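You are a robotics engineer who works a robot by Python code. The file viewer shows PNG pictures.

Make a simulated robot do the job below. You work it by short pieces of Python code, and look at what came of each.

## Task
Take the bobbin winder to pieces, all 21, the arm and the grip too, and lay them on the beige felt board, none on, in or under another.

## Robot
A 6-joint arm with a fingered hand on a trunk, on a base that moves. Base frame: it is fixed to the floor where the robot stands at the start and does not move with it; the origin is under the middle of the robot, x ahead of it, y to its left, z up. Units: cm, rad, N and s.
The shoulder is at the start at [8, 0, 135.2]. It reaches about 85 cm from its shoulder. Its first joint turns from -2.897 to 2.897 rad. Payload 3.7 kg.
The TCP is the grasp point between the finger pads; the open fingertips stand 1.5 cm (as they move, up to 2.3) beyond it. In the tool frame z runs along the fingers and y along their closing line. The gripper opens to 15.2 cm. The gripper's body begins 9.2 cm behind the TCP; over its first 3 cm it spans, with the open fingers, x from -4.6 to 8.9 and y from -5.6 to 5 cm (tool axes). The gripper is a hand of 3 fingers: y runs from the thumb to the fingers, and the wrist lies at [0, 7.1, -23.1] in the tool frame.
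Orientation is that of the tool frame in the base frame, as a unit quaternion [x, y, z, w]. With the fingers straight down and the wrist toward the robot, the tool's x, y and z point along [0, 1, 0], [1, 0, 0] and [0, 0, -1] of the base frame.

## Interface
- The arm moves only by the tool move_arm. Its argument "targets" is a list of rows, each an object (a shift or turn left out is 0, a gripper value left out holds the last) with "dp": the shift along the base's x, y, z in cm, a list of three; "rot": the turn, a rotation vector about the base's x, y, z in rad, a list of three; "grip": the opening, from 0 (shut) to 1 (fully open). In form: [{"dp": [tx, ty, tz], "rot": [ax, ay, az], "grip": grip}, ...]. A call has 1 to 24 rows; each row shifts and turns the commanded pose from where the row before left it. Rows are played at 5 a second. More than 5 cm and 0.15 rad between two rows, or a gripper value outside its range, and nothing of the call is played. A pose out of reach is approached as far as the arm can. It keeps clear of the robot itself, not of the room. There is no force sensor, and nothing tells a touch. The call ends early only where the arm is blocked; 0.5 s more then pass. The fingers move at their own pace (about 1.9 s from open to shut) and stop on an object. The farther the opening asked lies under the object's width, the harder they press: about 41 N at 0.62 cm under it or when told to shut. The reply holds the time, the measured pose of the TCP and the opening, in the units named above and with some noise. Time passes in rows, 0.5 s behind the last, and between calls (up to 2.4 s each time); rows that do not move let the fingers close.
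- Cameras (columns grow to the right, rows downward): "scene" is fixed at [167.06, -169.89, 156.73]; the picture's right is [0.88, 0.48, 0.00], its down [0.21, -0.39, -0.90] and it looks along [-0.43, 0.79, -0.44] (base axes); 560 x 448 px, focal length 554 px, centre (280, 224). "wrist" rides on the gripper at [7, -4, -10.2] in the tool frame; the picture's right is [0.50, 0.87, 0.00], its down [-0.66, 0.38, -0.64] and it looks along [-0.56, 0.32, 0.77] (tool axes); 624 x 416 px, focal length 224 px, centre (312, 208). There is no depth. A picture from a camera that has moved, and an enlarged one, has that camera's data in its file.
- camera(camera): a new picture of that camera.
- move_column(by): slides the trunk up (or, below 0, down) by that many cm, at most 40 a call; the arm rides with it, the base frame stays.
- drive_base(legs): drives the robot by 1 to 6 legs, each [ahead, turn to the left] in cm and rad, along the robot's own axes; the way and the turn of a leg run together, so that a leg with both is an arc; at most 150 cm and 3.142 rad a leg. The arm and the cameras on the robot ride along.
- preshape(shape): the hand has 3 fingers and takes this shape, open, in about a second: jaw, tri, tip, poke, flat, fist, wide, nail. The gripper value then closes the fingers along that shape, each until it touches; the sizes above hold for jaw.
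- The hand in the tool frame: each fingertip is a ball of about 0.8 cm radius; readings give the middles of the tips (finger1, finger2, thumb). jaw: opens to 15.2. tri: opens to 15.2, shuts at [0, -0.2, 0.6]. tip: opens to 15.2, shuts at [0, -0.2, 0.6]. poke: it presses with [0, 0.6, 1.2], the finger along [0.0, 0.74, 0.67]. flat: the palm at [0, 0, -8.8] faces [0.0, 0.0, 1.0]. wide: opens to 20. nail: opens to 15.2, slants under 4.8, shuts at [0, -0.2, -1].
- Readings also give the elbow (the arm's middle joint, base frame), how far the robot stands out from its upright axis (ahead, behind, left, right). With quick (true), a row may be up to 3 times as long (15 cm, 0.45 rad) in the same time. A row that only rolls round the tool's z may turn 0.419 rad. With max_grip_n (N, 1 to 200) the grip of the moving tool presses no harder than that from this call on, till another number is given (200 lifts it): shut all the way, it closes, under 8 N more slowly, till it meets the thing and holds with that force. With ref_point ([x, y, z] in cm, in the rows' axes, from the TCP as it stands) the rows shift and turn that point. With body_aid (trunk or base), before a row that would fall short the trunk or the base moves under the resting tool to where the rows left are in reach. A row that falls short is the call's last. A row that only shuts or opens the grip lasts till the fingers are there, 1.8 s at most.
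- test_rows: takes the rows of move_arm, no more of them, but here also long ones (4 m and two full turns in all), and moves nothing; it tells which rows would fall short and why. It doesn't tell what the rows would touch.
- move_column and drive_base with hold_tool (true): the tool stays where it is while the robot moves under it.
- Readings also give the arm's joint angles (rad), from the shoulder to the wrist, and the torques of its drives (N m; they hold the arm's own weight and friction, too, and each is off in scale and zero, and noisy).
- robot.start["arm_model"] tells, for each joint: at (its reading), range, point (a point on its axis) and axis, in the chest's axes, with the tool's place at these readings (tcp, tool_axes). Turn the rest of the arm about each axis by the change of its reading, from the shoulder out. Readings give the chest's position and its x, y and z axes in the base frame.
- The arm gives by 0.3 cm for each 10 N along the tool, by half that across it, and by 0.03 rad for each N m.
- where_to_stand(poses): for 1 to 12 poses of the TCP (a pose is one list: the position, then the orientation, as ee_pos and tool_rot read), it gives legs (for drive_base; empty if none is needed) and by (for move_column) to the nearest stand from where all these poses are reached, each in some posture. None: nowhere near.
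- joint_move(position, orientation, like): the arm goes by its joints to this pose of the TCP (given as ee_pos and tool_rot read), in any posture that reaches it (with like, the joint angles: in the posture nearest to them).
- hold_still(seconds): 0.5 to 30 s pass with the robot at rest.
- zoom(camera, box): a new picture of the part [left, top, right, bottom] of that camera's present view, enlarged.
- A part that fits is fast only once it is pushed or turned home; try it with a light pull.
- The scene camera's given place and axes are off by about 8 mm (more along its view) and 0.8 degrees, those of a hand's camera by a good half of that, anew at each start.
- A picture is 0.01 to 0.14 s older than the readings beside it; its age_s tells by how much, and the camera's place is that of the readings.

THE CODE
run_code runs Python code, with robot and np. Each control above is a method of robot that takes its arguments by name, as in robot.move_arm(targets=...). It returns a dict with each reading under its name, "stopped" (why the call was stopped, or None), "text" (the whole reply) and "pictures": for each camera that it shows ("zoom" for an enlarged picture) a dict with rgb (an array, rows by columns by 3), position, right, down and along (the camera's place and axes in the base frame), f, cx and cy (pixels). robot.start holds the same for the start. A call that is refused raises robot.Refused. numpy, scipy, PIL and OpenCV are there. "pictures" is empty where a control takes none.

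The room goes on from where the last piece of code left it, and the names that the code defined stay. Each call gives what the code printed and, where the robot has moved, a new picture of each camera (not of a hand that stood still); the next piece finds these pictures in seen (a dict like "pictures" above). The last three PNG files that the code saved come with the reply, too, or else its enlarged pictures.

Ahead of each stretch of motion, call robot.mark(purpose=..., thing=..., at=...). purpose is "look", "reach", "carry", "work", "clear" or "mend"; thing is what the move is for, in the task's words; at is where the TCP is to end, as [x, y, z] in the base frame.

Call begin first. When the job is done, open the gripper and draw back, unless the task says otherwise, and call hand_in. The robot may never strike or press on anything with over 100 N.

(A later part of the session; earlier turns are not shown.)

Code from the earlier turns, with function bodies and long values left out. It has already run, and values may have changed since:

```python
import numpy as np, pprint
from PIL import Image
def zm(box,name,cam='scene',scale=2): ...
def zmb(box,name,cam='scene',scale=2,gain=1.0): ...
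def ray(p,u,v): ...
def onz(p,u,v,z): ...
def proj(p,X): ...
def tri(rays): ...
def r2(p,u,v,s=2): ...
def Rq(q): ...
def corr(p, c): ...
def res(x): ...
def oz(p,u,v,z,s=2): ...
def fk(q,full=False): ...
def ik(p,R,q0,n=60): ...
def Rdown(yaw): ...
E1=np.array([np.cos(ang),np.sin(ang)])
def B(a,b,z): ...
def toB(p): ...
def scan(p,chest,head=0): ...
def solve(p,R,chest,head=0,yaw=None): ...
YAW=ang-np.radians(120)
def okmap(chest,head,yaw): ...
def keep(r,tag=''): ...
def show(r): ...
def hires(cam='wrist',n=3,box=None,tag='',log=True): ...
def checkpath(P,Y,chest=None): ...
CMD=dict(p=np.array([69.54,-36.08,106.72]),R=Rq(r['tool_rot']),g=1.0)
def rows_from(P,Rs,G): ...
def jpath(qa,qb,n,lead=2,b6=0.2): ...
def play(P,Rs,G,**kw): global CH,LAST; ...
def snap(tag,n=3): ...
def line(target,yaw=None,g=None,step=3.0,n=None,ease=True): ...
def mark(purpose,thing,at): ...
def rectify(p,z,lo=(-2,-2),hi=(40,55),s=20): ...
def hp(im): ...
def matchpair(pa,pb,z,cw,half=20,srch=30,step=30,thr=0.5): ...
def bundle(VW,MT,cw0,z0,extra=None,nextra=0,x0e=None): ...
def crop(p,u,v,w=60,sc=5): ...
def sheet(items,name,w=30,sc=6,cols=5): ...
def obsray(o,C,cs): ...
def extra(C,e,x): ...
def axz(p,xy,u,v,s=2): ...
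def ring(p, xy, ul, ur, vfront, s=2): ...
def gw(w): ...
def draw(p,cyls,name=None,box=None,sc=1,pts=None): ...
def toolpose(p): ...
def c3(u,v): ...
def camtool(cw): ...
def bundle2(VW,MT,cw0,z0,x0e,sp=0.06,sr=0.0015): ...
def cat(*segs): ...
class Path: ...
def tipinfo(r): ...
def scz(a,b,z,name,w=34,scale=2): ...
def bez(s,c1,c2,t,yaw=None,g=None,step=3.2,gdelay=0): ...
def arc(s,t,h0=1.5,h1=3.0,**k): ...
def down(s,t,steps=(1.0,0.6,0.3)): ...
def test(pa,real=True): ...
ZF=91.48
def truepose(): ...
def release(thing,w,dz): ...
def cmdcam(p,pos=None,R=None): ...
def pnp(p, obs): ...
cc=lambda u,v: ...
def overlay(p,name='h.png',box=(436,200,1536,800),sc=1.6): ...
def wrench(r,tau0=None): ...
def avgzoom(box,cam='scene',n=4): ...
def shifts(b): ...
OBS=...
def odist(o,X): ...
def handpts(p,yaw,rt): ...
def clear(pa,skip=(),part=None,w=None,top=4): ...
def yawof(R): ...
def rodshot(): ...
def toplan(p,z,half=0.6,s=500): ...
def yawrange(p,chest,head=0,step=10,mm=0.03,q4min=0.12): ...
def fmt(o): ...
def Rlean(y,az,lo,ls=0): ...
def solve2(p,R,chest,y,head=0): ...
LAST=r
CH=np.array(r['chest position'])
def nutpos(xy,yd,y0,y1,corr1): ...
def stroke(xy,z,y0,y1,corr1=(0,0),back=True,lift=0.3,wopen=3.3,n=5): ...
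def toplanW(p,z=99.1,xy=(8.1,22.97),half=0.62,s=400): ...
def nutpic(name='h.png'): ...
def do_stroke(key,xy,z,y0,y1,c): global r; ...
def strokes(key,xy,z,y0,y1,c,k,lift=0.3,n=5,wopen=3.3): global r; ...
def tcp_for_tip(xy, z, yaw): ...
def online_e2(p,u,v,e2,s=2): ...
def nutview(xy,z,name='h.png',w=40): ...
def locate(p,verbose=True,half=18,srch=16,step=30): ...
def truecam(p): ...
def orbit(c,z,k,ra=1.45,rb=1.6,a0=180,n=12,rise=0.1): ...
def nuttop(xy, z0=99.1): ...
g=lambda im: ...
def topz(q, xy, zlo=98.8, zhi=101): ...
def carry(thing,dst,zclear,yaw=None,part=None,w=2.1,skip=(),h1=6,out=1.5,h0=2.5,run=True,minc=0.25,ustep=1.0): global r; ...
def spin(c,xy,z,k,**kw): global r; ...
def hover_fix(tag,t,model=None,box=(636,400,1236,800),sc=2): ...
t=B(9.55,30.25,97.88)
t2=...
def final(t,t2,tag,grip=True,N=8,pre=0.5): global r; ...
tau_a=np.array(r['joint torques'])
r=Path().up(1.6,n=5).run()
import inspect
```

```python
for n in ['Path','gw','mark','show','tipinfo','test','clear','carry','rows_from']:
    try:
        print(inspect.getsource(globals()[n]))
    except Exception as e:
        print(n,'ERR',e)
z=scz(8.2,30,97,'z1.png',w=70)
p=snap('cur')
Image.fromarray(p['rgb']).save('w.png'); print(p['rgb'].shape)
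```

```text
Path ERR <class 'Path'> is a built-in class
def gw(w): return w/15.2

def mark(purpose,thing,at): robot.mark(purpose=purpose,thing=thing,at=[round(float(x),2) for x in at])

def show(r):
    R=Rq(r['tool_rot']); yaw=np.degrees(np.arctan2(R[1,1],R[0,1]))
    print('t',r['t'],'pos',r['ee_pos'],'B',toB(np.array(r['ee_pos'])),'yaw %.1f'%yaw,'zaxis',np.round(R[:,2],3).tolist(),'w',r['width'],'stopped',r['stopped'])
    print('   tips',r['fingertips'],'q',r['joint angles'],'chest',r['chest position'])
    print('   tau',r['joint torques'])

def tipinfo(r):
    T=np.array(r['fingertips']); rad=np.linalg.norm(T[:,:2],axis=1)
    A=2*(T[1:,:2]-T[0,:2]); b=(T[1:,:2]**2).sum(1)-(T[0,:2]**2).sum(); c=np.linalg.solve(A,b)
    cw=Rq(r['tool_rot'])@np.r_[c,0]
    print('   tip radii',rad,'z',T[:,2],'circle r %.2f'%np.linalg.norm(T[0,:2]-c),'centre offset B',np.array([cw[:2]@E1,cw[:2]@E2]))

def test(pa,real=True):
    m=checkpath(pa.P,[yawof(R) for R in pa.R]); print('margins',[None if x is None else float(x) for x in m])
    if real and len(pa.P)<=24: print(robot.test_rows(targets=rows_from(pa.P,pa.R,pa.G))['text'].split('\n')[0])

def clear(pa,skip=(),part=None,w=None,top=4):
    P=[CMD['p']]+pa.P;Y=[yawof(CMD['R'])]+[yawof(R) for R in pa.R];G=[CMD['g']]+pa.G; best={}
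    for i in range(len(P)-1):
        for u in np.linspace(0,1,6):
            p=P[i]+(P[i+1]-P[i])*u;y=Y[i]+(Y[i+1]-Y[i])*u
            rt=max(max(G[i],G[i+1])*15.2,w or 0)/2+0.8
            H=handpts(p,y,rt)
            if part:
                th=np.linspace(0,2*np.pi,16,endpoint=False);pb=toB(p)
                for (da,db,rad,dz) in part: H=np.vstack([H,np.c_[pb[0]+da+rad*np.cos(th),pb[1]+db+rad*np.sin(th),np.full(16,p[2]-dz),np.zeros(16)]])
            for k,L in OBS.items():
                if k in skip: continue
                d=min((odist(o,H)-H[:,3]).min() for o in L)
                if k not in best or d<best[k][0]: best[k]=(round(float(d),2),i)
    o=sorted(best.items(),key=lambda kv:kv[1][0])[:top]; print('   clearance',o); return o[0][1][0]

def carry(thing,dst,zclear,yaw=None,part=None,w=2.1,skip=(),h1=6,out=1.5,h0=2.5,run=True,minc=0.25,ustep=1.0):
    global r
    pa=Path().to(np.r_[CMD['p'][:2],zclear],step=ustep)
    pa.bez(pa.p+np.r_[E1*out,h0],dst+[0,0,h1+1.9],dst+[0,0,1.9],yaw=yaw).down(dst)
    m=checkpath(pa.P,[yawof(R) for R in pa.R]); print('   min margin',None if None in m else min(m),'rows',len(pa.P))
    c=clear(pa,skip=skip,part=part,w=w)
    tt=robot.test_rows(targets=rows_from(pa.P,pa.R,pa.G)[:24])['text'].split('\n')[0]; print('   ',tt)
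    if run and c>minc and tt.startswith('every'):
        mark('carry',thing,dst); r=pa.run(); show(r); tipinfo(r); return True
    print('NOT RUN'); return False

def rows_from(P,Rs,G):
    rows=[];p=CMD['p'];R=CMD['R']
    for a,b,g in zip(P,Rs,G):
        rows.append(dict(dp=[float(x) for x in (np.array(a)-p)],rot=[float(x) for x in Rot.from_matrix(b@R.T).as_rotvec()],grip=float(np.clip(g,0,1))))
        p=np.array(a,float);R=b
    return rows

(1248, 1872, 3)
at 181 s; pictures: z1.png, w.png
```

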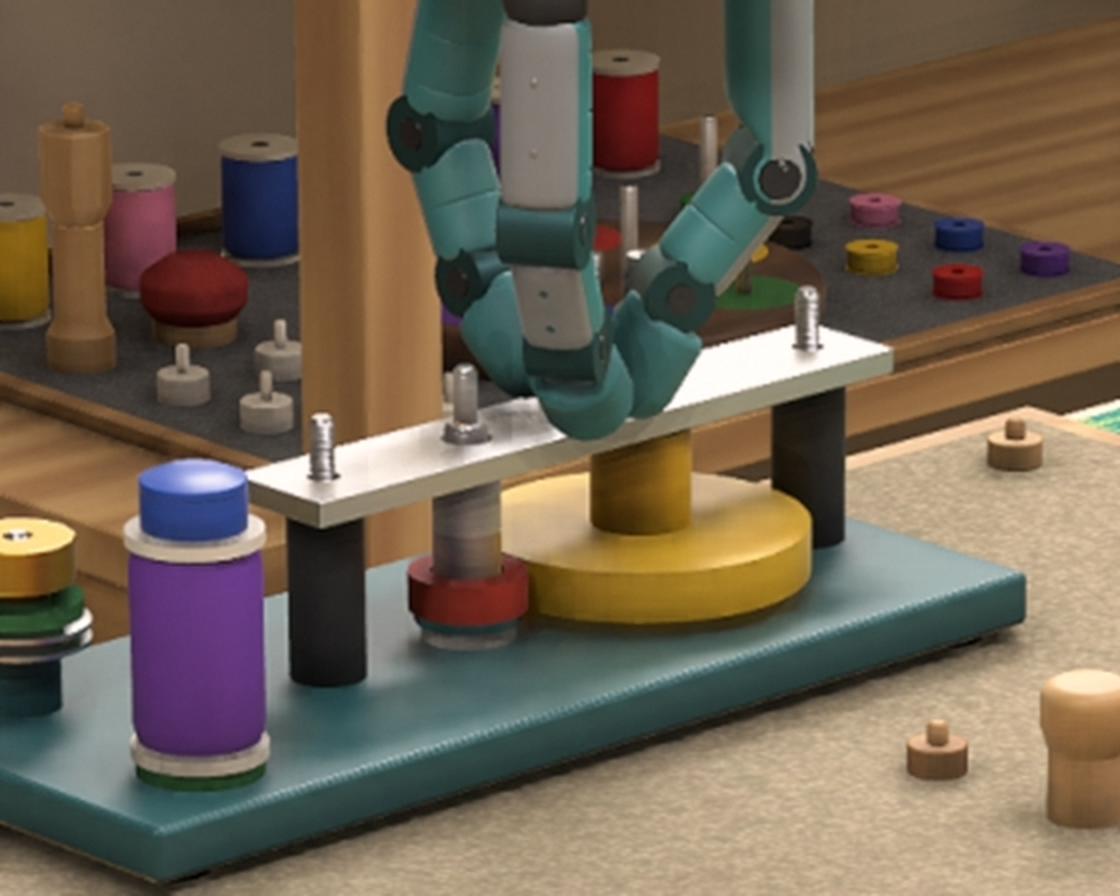

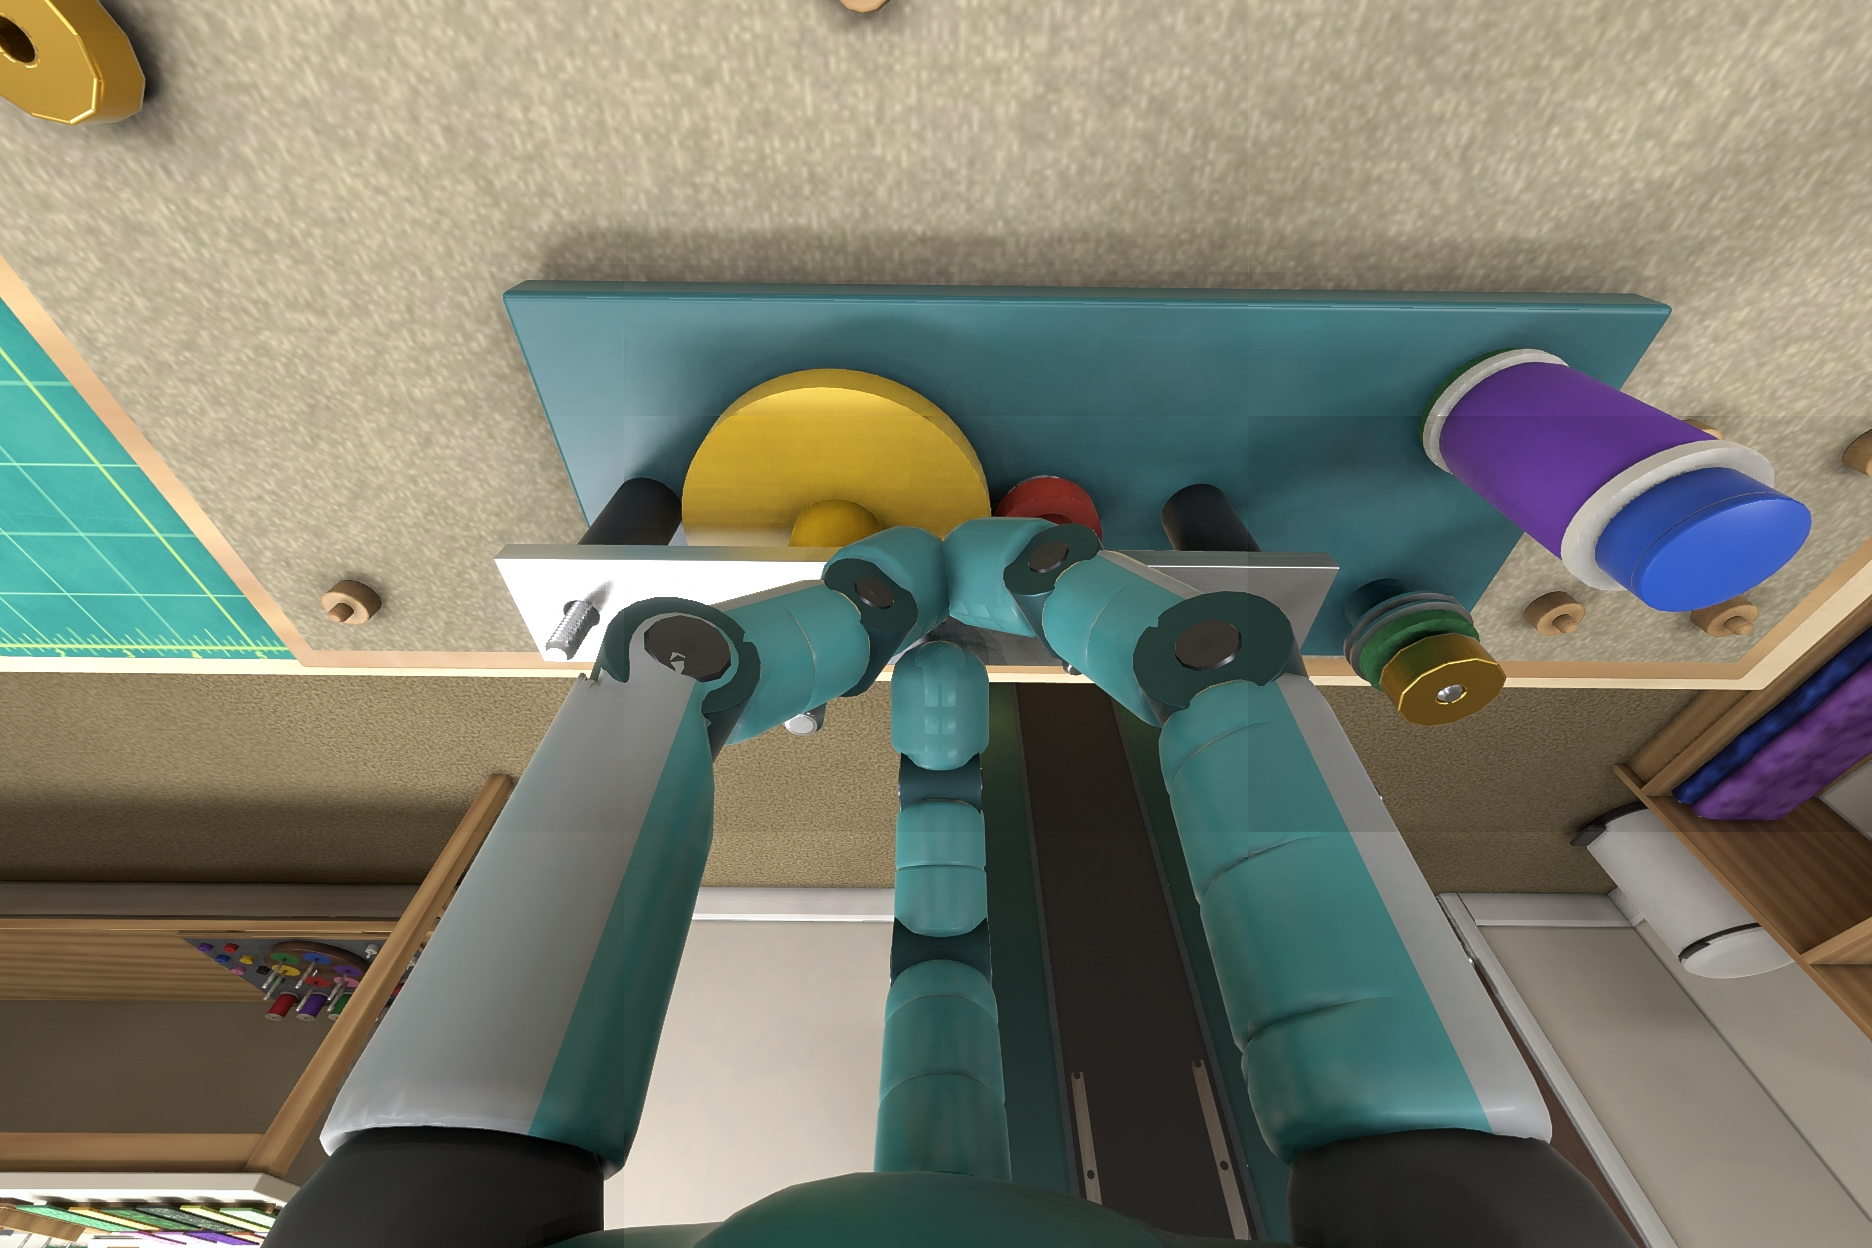

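```python
import linecache
ks=[k for k in linecache.cache.keys() if not k.endswith('.py')]
x=locate(p)
t=B(9.45,30.2,97.4)
t2=t-x[:3]*[1,1,0.7]
mark('mend','bridge',t)
pa=Path().grip(gw(6.2)).to(t2+[0,0,0.5],n=2)
clear(pa)
r=pa.run(); show(r)
p=snap('v15'); x=locate(p)
t3=t-x[:3]
print(toB(t3),t3[2])
r=Path().to(t3,n=2).grip(0).run(max_grip_n=15); show(r); tipinfo(r)
scz(8.3,30.3,97.5,'z1.png',w=44); zm([208,130,416,269],'z2.png',cam='wrist')
```

```text
locate cur n 217 shift B [ 0.33 -0.07 -0.34] rot [-0.02 -0.01 -0.1 ] rms 0.15
   clearance [('bridge', (0.62, 2)), ('wheel', (1.09, 2)), ('spindle', (1.34, 2)), ('tyre', (2.46, 2))]
t 182.8 pos [67.29, 0.26, 97.74] B [ 9.2  30.58] yaw -136.4 zaxis [0.001, -0.003, -1.0] w 6.12 stopped None
   tips [[3.44, 1.92, 0.68], [-3.3, 1.93, 0.59], [-0.04, -3.98, 0.68]] q [0.143, 0.106, 0.0, 1.845, 0.531, -1.485, 2.321] chest [21.67, -0.04, 147.74]
   tau [0.73, 6.79, 0.5, 5.7, 0.44, 0.36, 0.05]
   locate v15 n 197 shift B [ 0.2  -0.03 -0.36] rot [-0.03  0.01 -0.09] rms 0.19
[ 9.25 30.23] 97.75640092647744
t 185.0 pos [67.26, 0.08, 97.49] B [ 9.22 30.4 ] yaw -136.5 zaxis [0.002, -0.001, -1.0] w 2.63 stopped None
   tips [[1.86, 1.16, 0.73], [-2.9, 1.7, 0.58], [-0.03, -1.55, 0.62]] q [0.145, 0.108, 0.0, 1.834, 0.532, -1.477, 2.314] chest [21.68, -0.04, 147.74]
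   tau [0.34, 7.0, 0.42, 5.27, 0.52, 0.13, 0.09]
   tip radii [2.19 3.36 1.55] z [0.73 0.58 0.62] circle r 2.46 centre offset B [-0.93 -0.45]
at 185 s; pictures: scene, wrist, z1.png, z2.png
```

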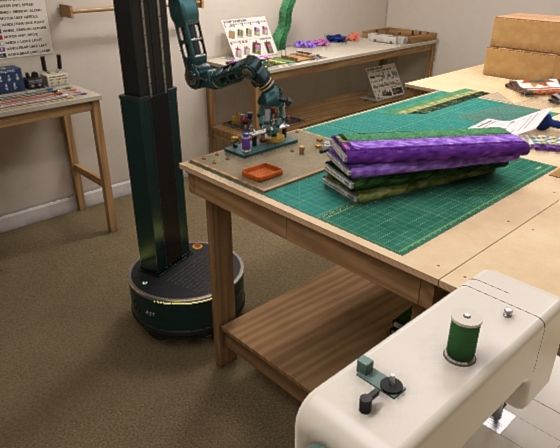

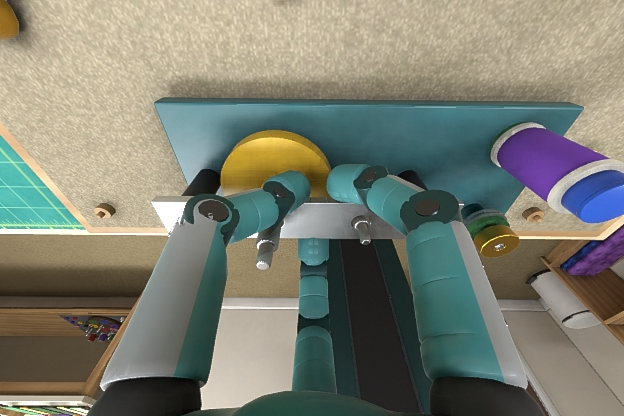

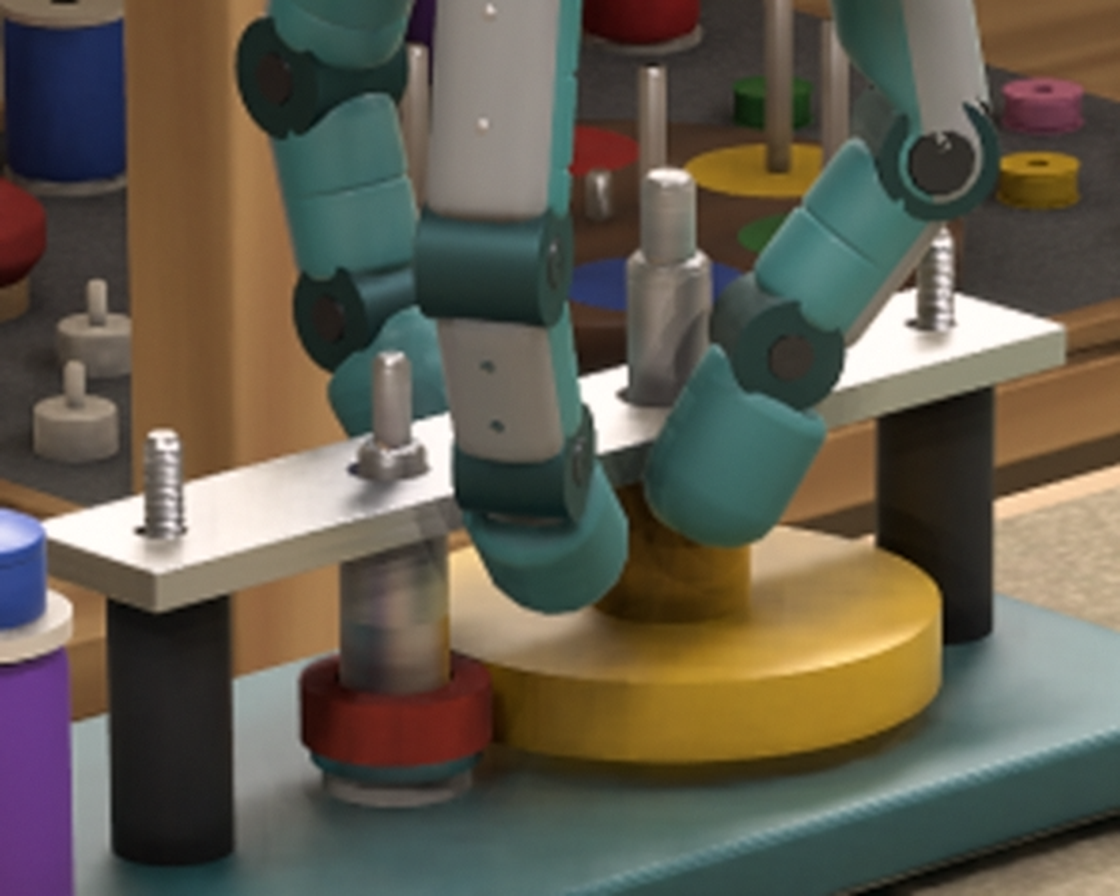

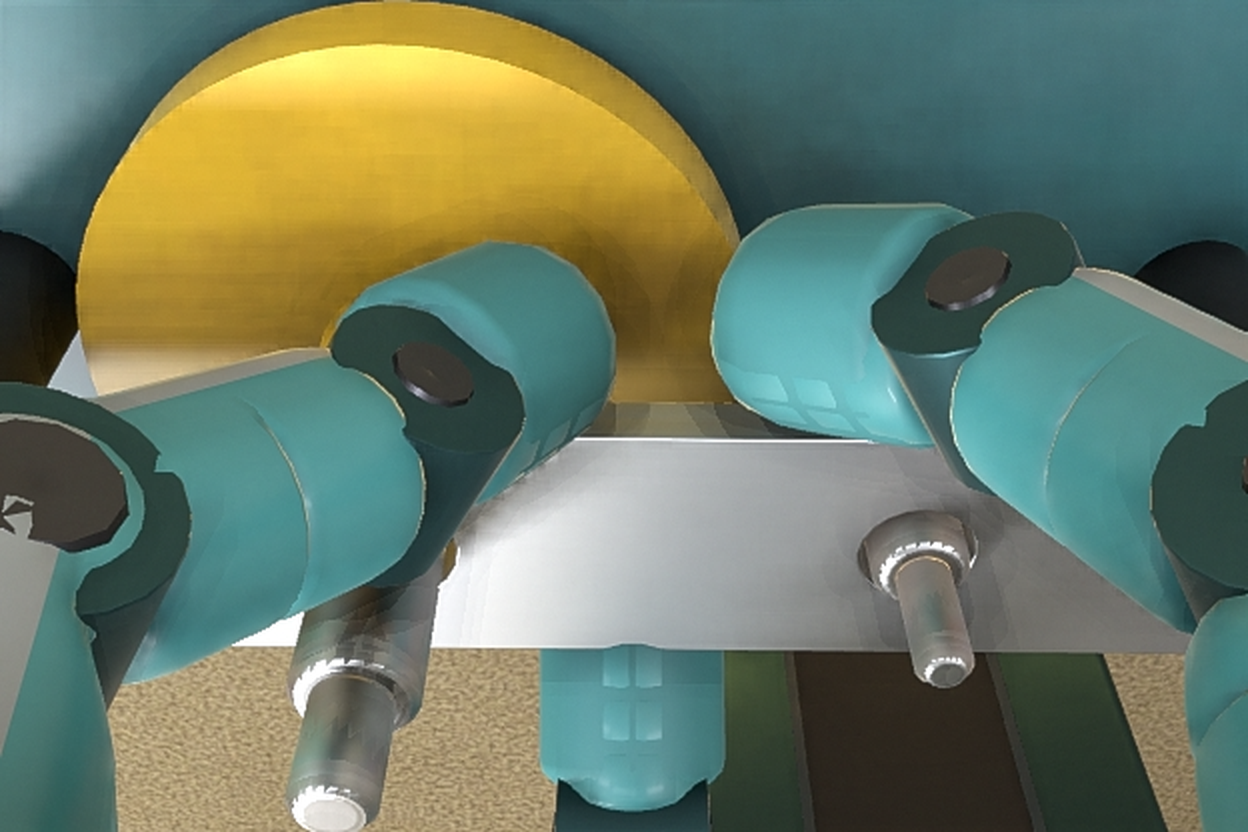

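```python
tau_a=np.array(r['joint torques'])
mark('work','bridge',CMD['p']+[0,0,1.2]); r=Path().up(1.2,n=4).run(); show(r); tipinfo(r); print(wrench(r,tau_a))
scz(8.3,30.3,98,'z1.png',w=52); zm([130,110,468,335],'z2.png',cam='wrist')
```

```text
t 186.5 pos [67.46, 0.03, 98.8] B [ 9.42 30.41] yaw -136.4 zaxis [0.003, -0.003, -1.0] w 1.63 stopped None
   tips [[0.9, 0.48, 0.42], [-2.9, 1.64, 0.57], [-0.06, -0.42, 0.45]] q [0.147, 0.119, 0.0, 1.871, 0.531, -1.515, 2.334] chest [21.75, -0.05, 147.77]
   tau [0.1, 6.17, 0.44, 5.59, 0.75, -0.48, 0.42]
   tip radii [1.02 3.33 0.42] z [0.42 0.57 0.45] circle r 2.02 centre offset B [-1.48 -0.8 ]
[-3.72  0.64  2.86]
at 186 s; pictures: scene, wrist, z1.png, z2.png
```

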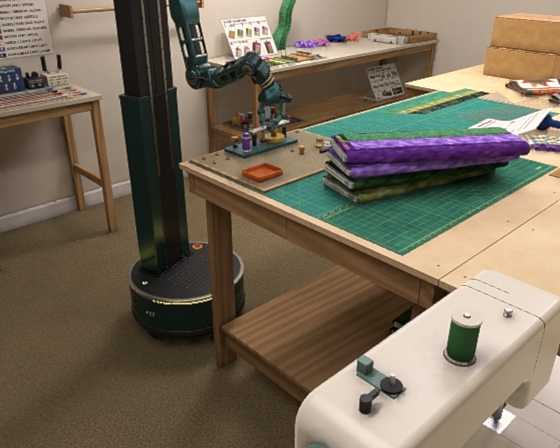

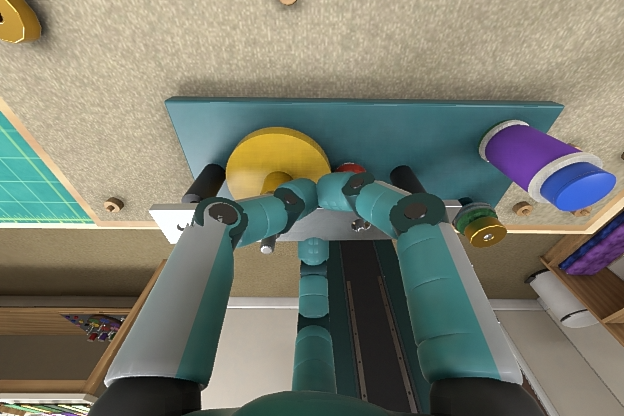

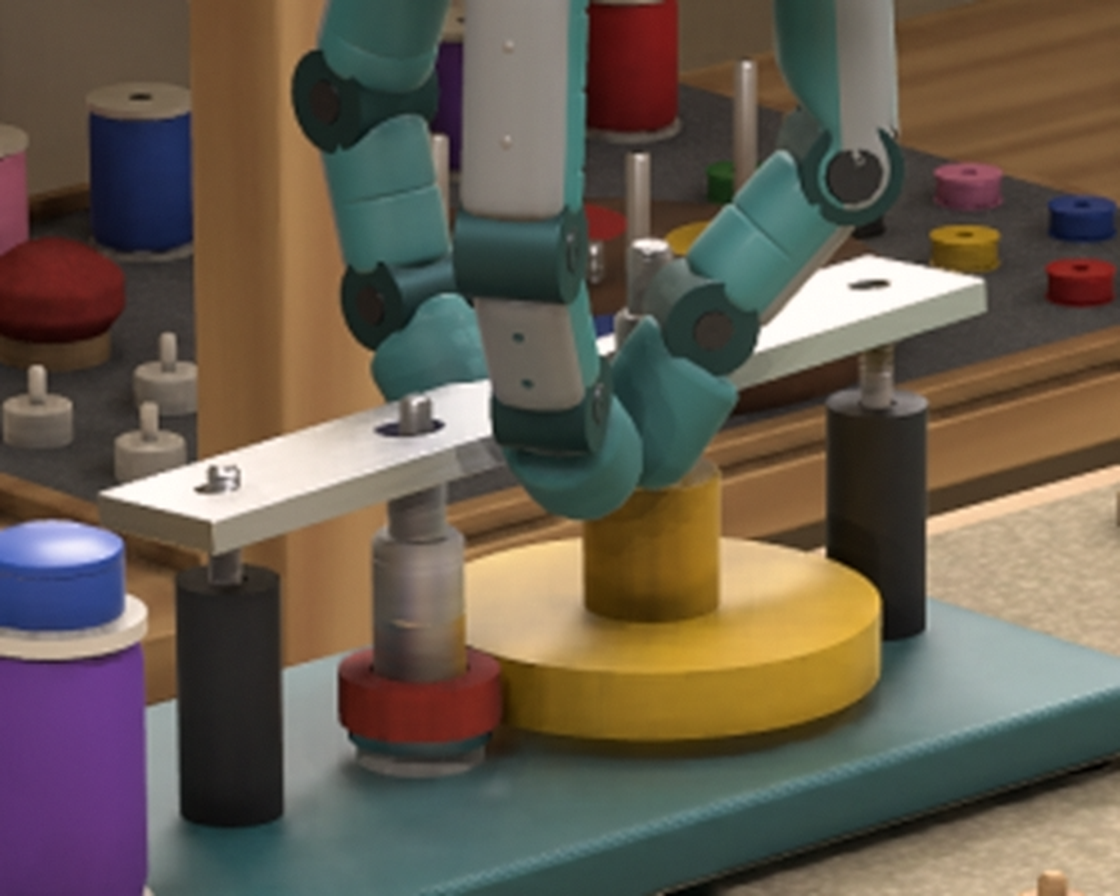

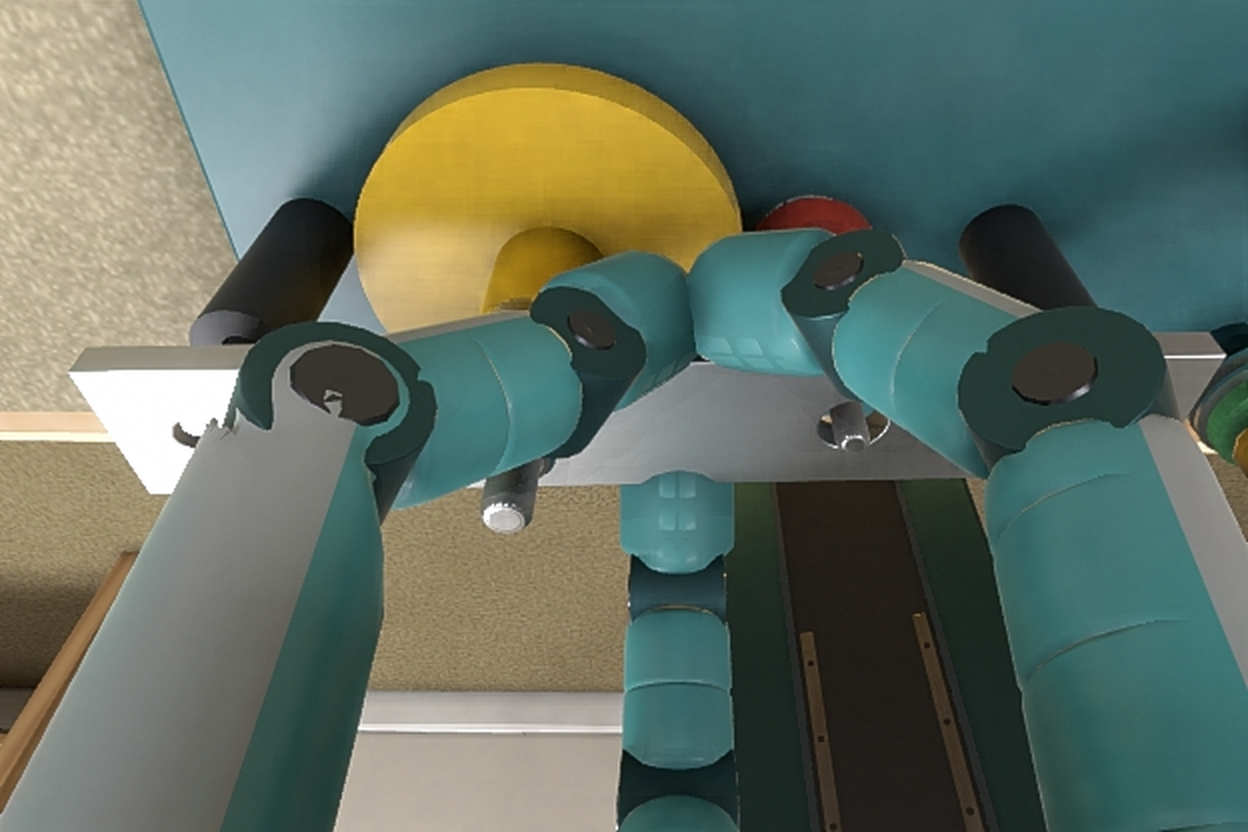

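```python
mark('work','bridge',CMD['p']+[0,0,1.6]); r=Path().up(1.6,n=5).run(); show(r); tipinfo(r); print(wrench(r,tau_a))
scz(8.3,30.3,99,'z1.png',w=52); zm([130,110,468,335],'z2.png',cam='wrist')
```

```text
t 187.9 pos [67.34, 0.15, 100.3] B [ 9.28 30.49] yaw -136.4 zaxis [0.002, -0.001, -1.0] w 1.6 stopped None
   tips [[0.9, 0.48, 0.42], [-2.9, 1.68, 0.62], [-0.06, -0.42, 0.45]] q [0.147, 0.133, 0.0, 1.915, 0.531, -1.567, 2.365] chest [21.54, -0.01, 147.8]
   tau [0.4, 8.08, 0.65, 5.79, 0.38, 0.27, 0.13]
   tip radii [1.02 3.35 0.42] z [0.42 0.62 0.45] circle r 2.03 centre offset B [-1.48 -0.8 ]
[ 0.73 -0.37  1.66]
at 188 s; pictures: scene, wrist, z1.png, z2.png
```

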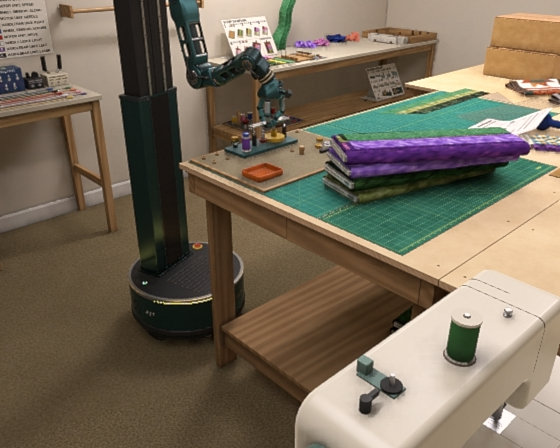

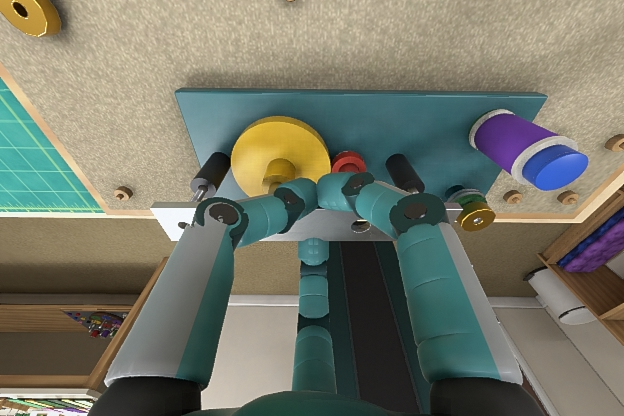

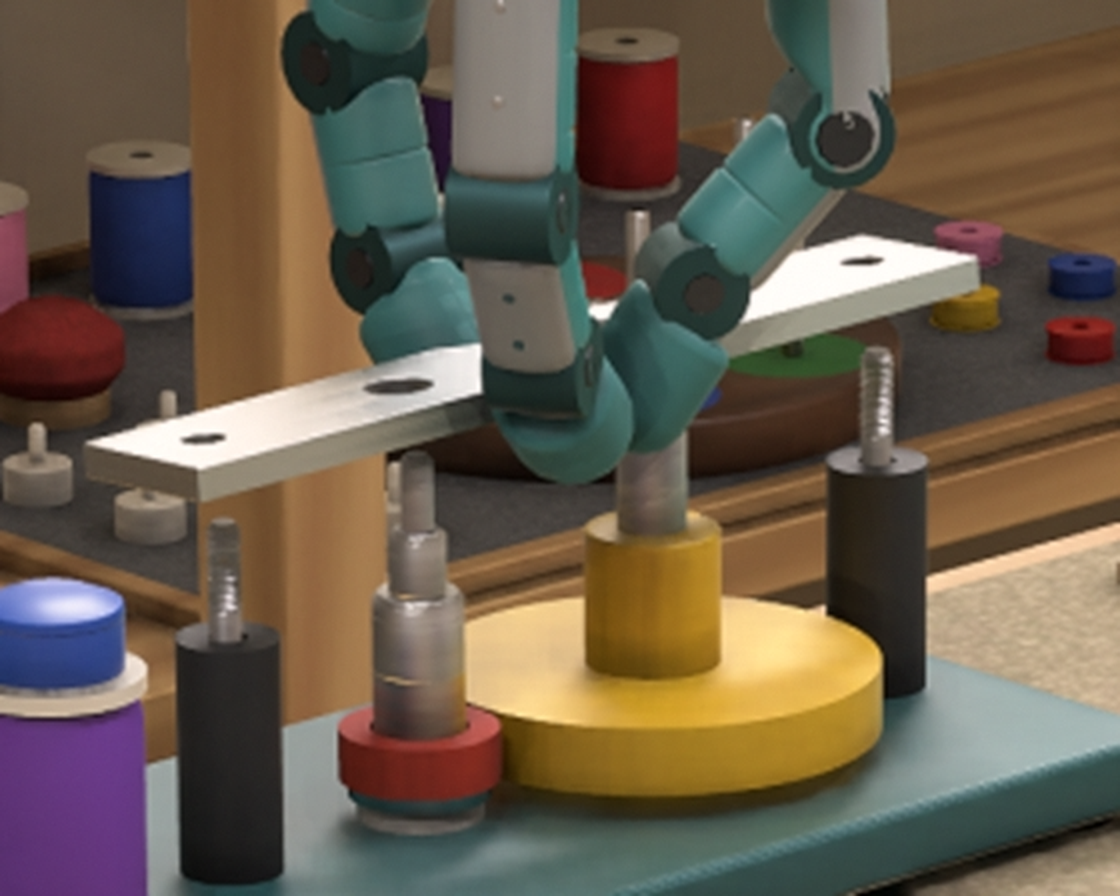

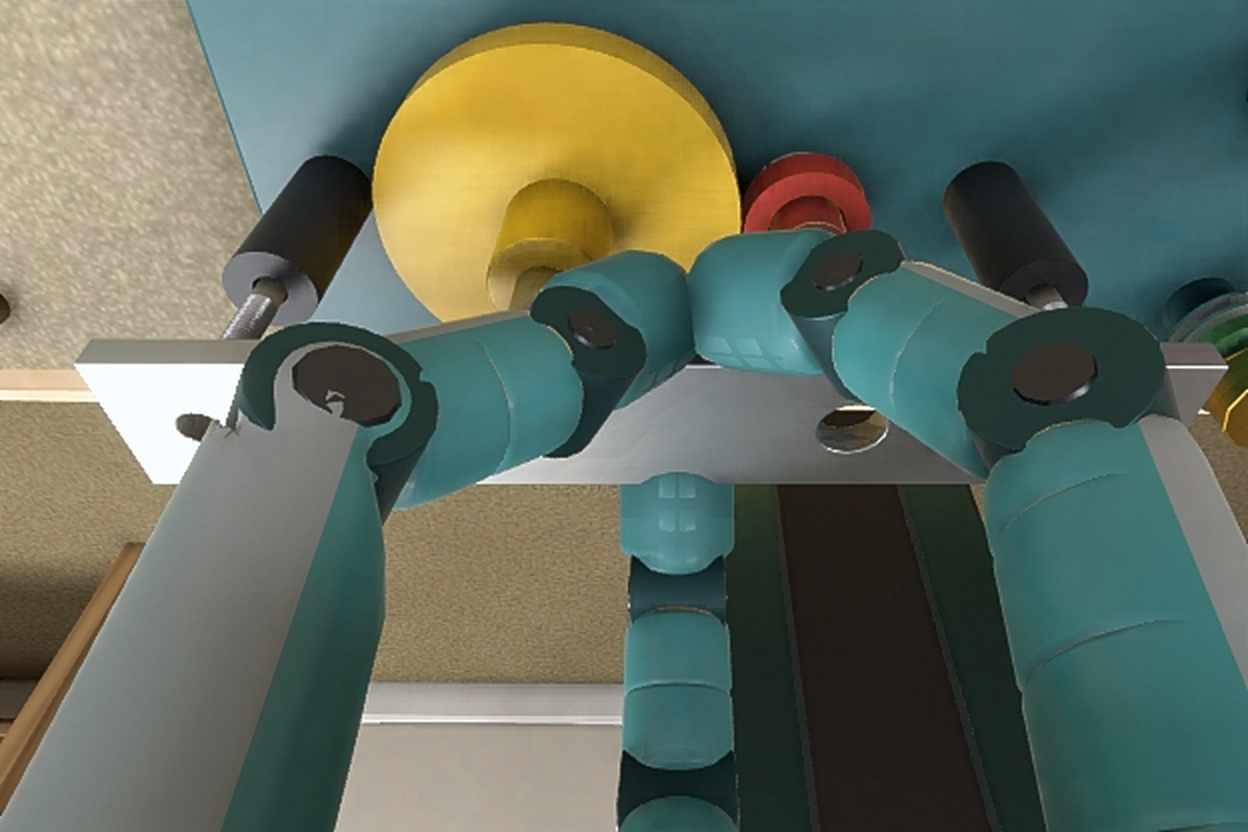

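```python
del OBS['bridge']
dst=B(29.05,26.05,98.3)
pa=Path().up(2.7,n=4)
pa.bez(pa.p+np.r_[E1*3,1.5],dst+np.r_[-E1*3,3],dst,step=2.0)
test(pa); part=[(-1.25,0.35+db,1.3,0.6) for db in np.linspace(-7.7,7.7,9)]
c=clear(pa,part=part,w=3,skip=('wheel',)); print(np.round([np.r_[toB(q),q[2]] for q in pa.P],1).tolist())
```

```text
margins [0.41, 0.38, 0.36, 0.34, 0.34, 0.35, 0.37, 0.4, 0.44, 0.48, 0.53, 0.59, 0.66, 0.73, 0.72]
every row is in reach
   clearance [('spindle', (0.56, 0)), ('rod1', (0.87, 0)), ('rod2', (0.87, 0)), ('p1', (2.86, 0))]
[[9.3, 30.2, 101.2], [9.3, 30.2, 101.9], [9.3, 30.2, 102.6], [9.3, 30.2, 103.3], [10.6, 30.1, 103.6], [12.2, 29.8, 103.6], [14.2, 29.4, 103.4], [16.2, 28.9, 103.1], [18.4, 28.3, 102.6], [20.6, 27.8, 102.1], [22.7, 27.3, 101.4], [24.7, 26.8, 100.7], [26.5, 26.4, 99.9], [28.0, 26.1, 99.1], [29.1, 26.0, 98.3]]
at 188 s; pictures: scene, wrist
```

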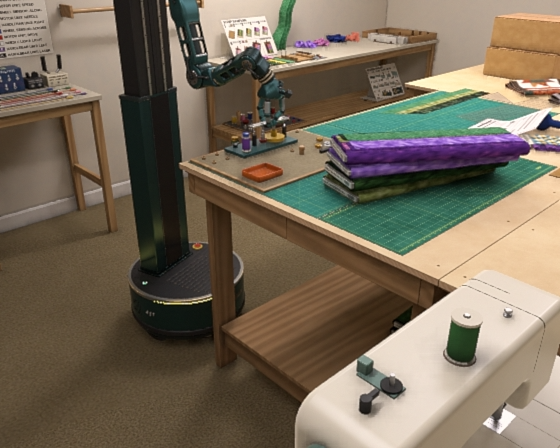

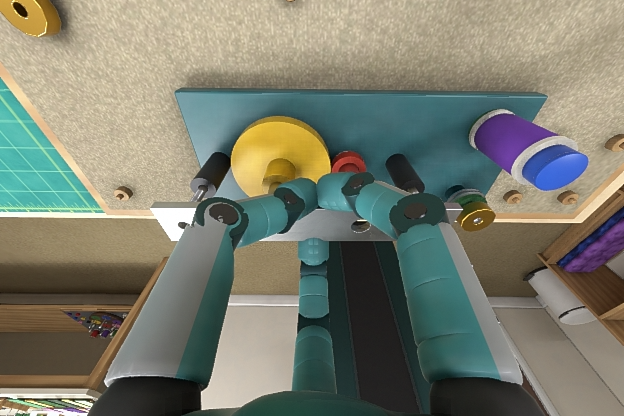

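```python
mark('carry','bridge',B(29.05,26.05,92.9)); r=pa.run(); show(r); tipinfo(r)
p=snap('v16'); x=locate(p)
Image.fromarray(p['rgb']).resize((1248,832),Image.LANCZOS).save('w.png')
scz(27.8,26.4,95,'z1.png',w=70)
```

```text
t 191.6 pos [85.1, -9.67, 97.95] B [29.1  26.16] yaw -136.4 zaxis [0.002, -0.001, -1.0] w 1.67 stopped None
   tips [[0.83, 0.47, 0.32], [-2.81, 1.68, 0.65], [0.0, -0.47, 0.34]] q [0.278, 0.775, 0.0, 0.745, 0.637, -1.196, 1.963] chest [21.55, -0.02, 147.8]
   tau [0.71, 15.69, 0.46, 6.17, 0.53, 0.16, 0.09]
   tip radii [0.95 3.27 0.47] z [0.32 0.65 0.34] circle r 1.92 centre offset B [-1.42 -0.57]
   locate v16 n 134 shift B [ 0.27  0.06 -0.17] rot [-0.03 -0.03 -0.11] rms 0.06
at 192 s; pictures: scene, wrist, w.png, z1.png
```

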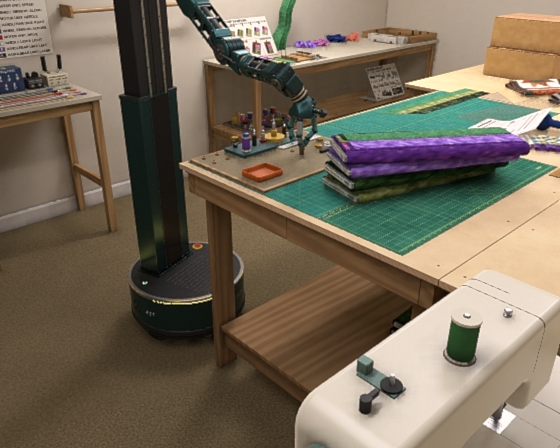

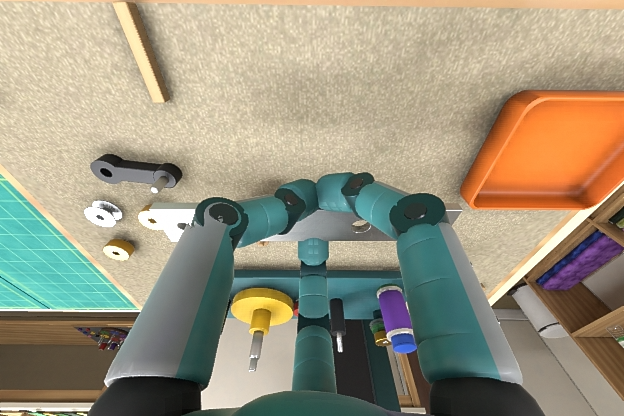

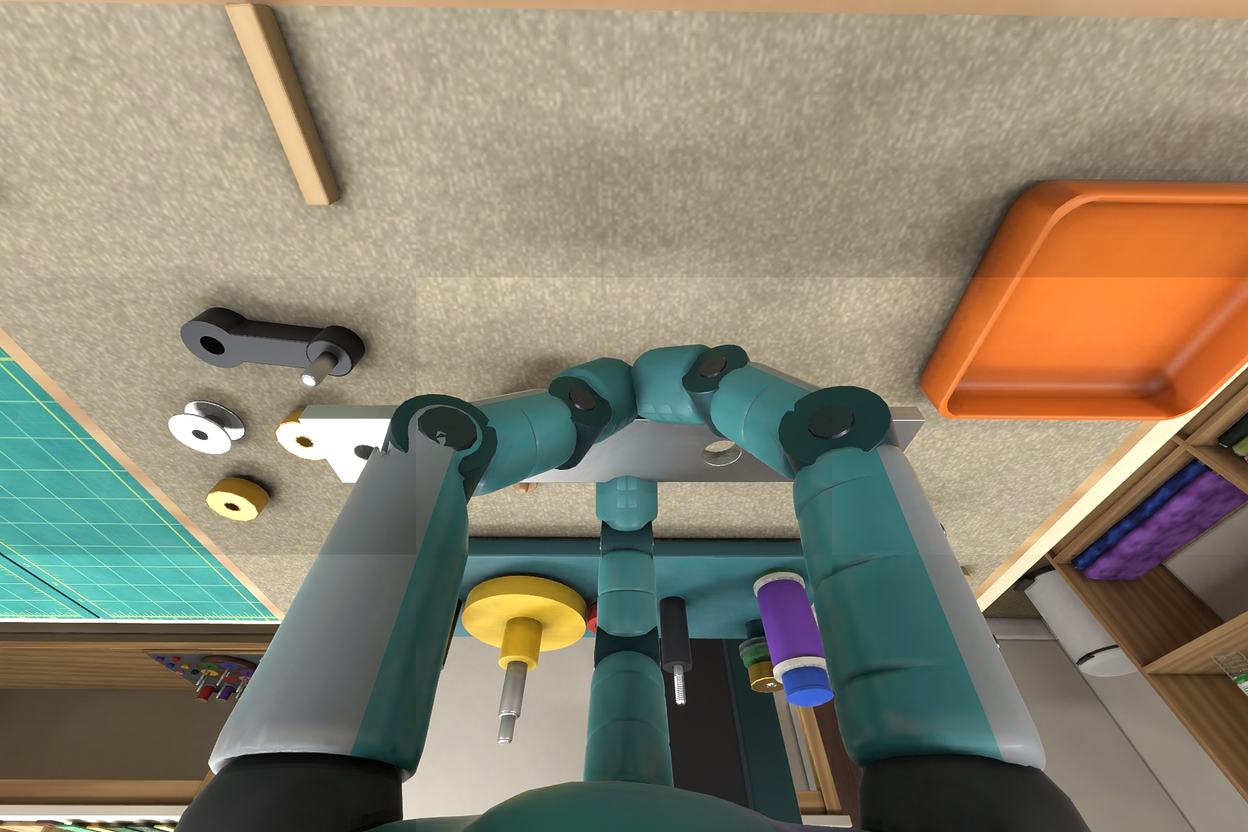

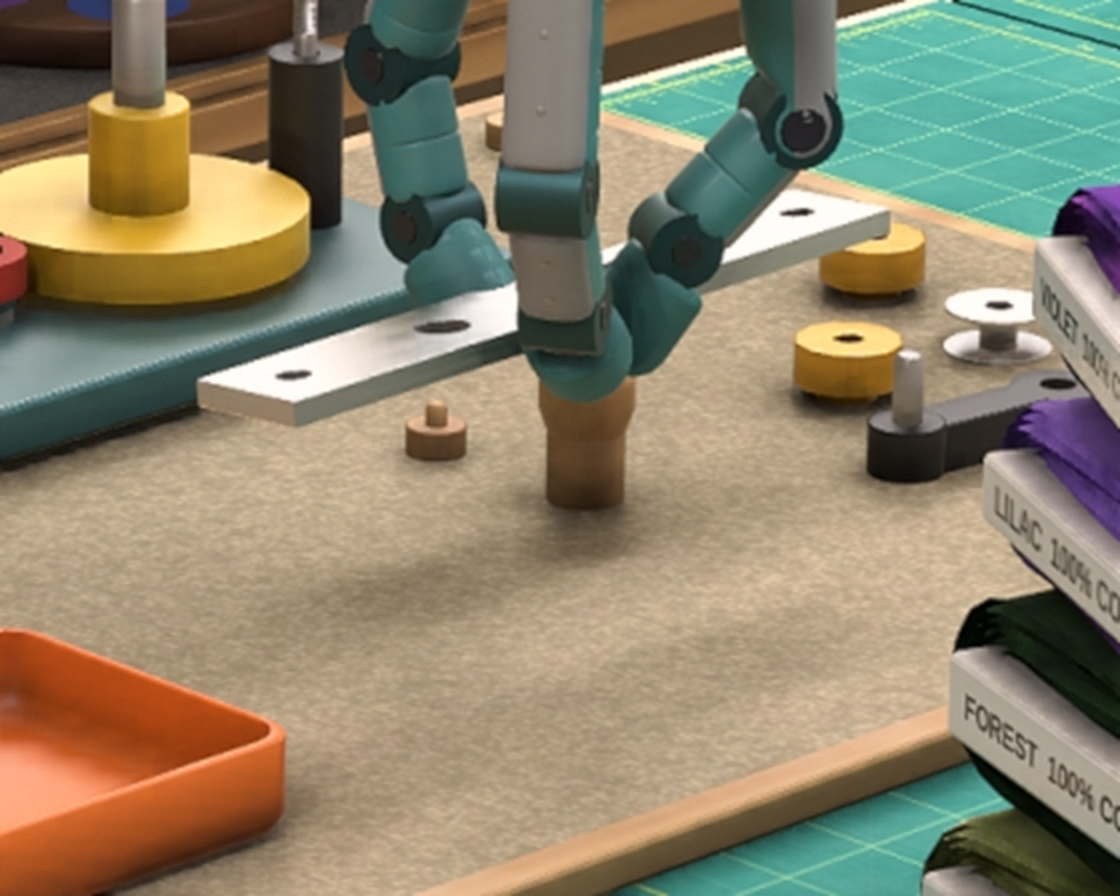

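```python
def column(by):
    global r,LAST,CH
    z0=CH[2]
    r=robot.move_column(by=by); LAST=r; CH=np.array(r['chest position']); CMD['p']=CMD['p']+[0,0,by]; show(r); print('   chest moved',CH[2]-z0); return r
column(-5.0); tipinfo(r)
p=snap('v17'); x=locate(p); print(p['true'][2]-ZF)
scz(27.8,26.4,93,'z1.png',w=70)
```

```text
t 192.8 pos [85.08, -9.46, 92.94] B [29.02 26.35] yaw -136.4 zaxis [0.001, -0.003, -1.0] w 1.67 stopped None
   tips [[0.83, 0.47, 0.32], [-2.81, 1.68, 0.65], [0.0, -0.47, 0.34]] q [0.278, 0.775, 0.0, 0.745, 0.637, -1.194, 1.963] chest [21.63, 0.01, 142.99]
   tau [0.58, 16.65, 0.55, 5.41, 0.59, 0.29, 0.02]
   chest moved -4.810000000000002
   tip radii [0.95 3.27 0.47] z [0.32 0.65 0.34] circle r 1.92 centre offset B [-1.42 -0.57]
   locate v17 n 142 shift B [ 0.24  0.05 -0.16] rot [-0.07 -0.03 -0.09] rms 0.07
1.659558526032626
at 193 s; pictures: scene, wrist, z1.png
```

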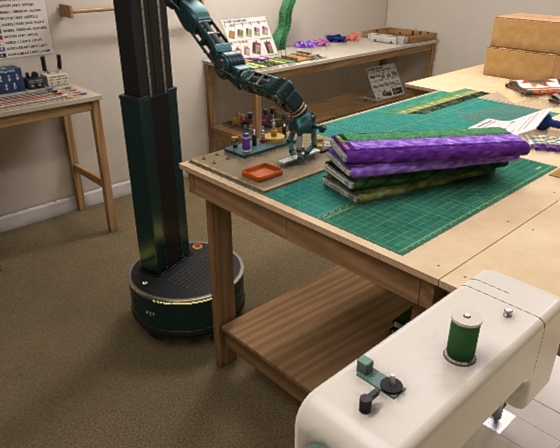

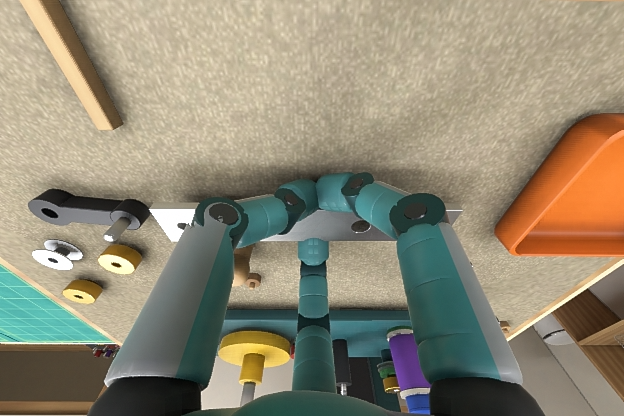

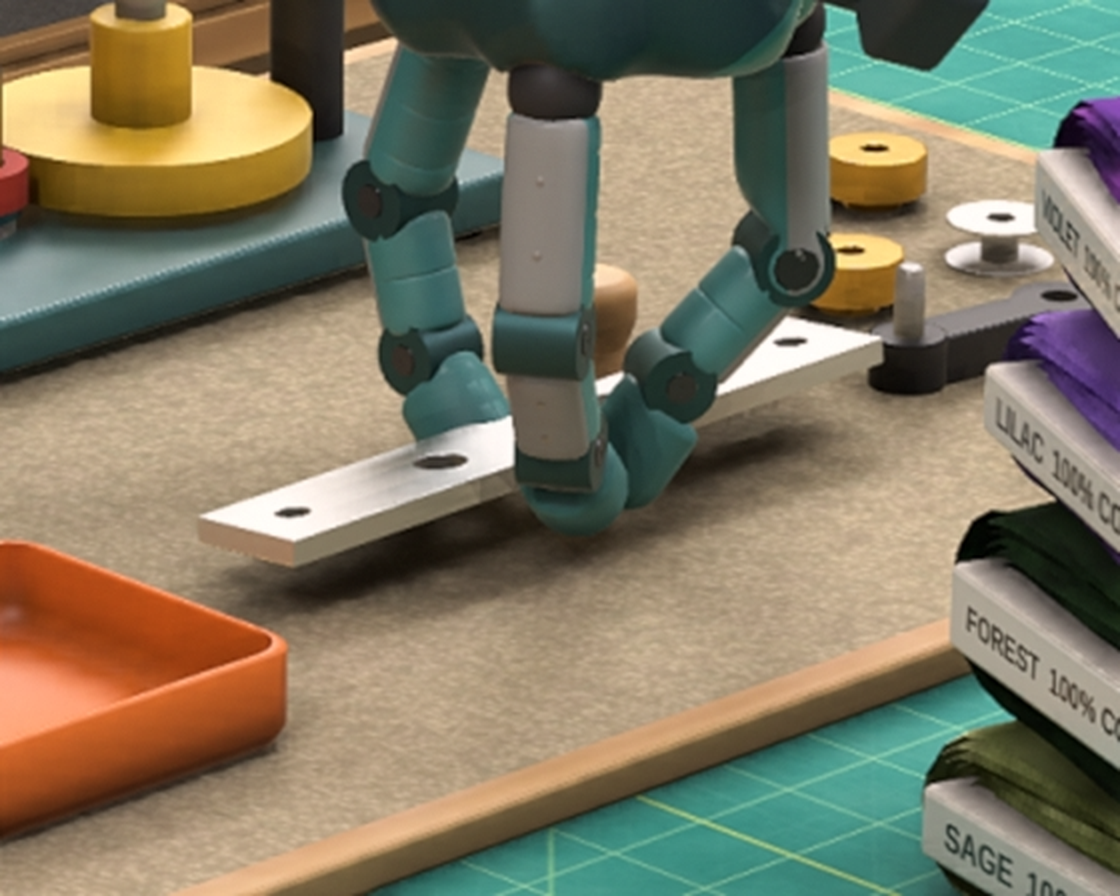

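```python
mark('carry','bridge',CMD['p']-[0,0,0.33]); r=Path().up(-0.33,n=1).run()
r=release('bridge',5.8,3.0); show(r)
scz(27.8,26.4,93,'z1.png',w=70)
OBS['bridgep']=[('b',26.5,29.5,17.3,35.5,92.1)]
```

```text
t 195.2 pos [85.12, -9.47, 95.63] B [29.06 26.36] yaw -136.4 zaxis [0.002, -0.001, -1.0] w 5.85 stopped None
   tips [[3.22, 1.83, 0.67], [-3.18, 1.84, 0.58], [-0.06, -3.63, 0.61]] q [0.278, 0.756, 0.0, 0.881, 0.614, -1.29, 2.037] chest [21.62, -0.0, 142.99]
   tau [0.69, 16.31, 0.6, 5.56, 0.48, 0.3, 0.01]
at 195 s; pictures: scene, wrist, z1.png
```

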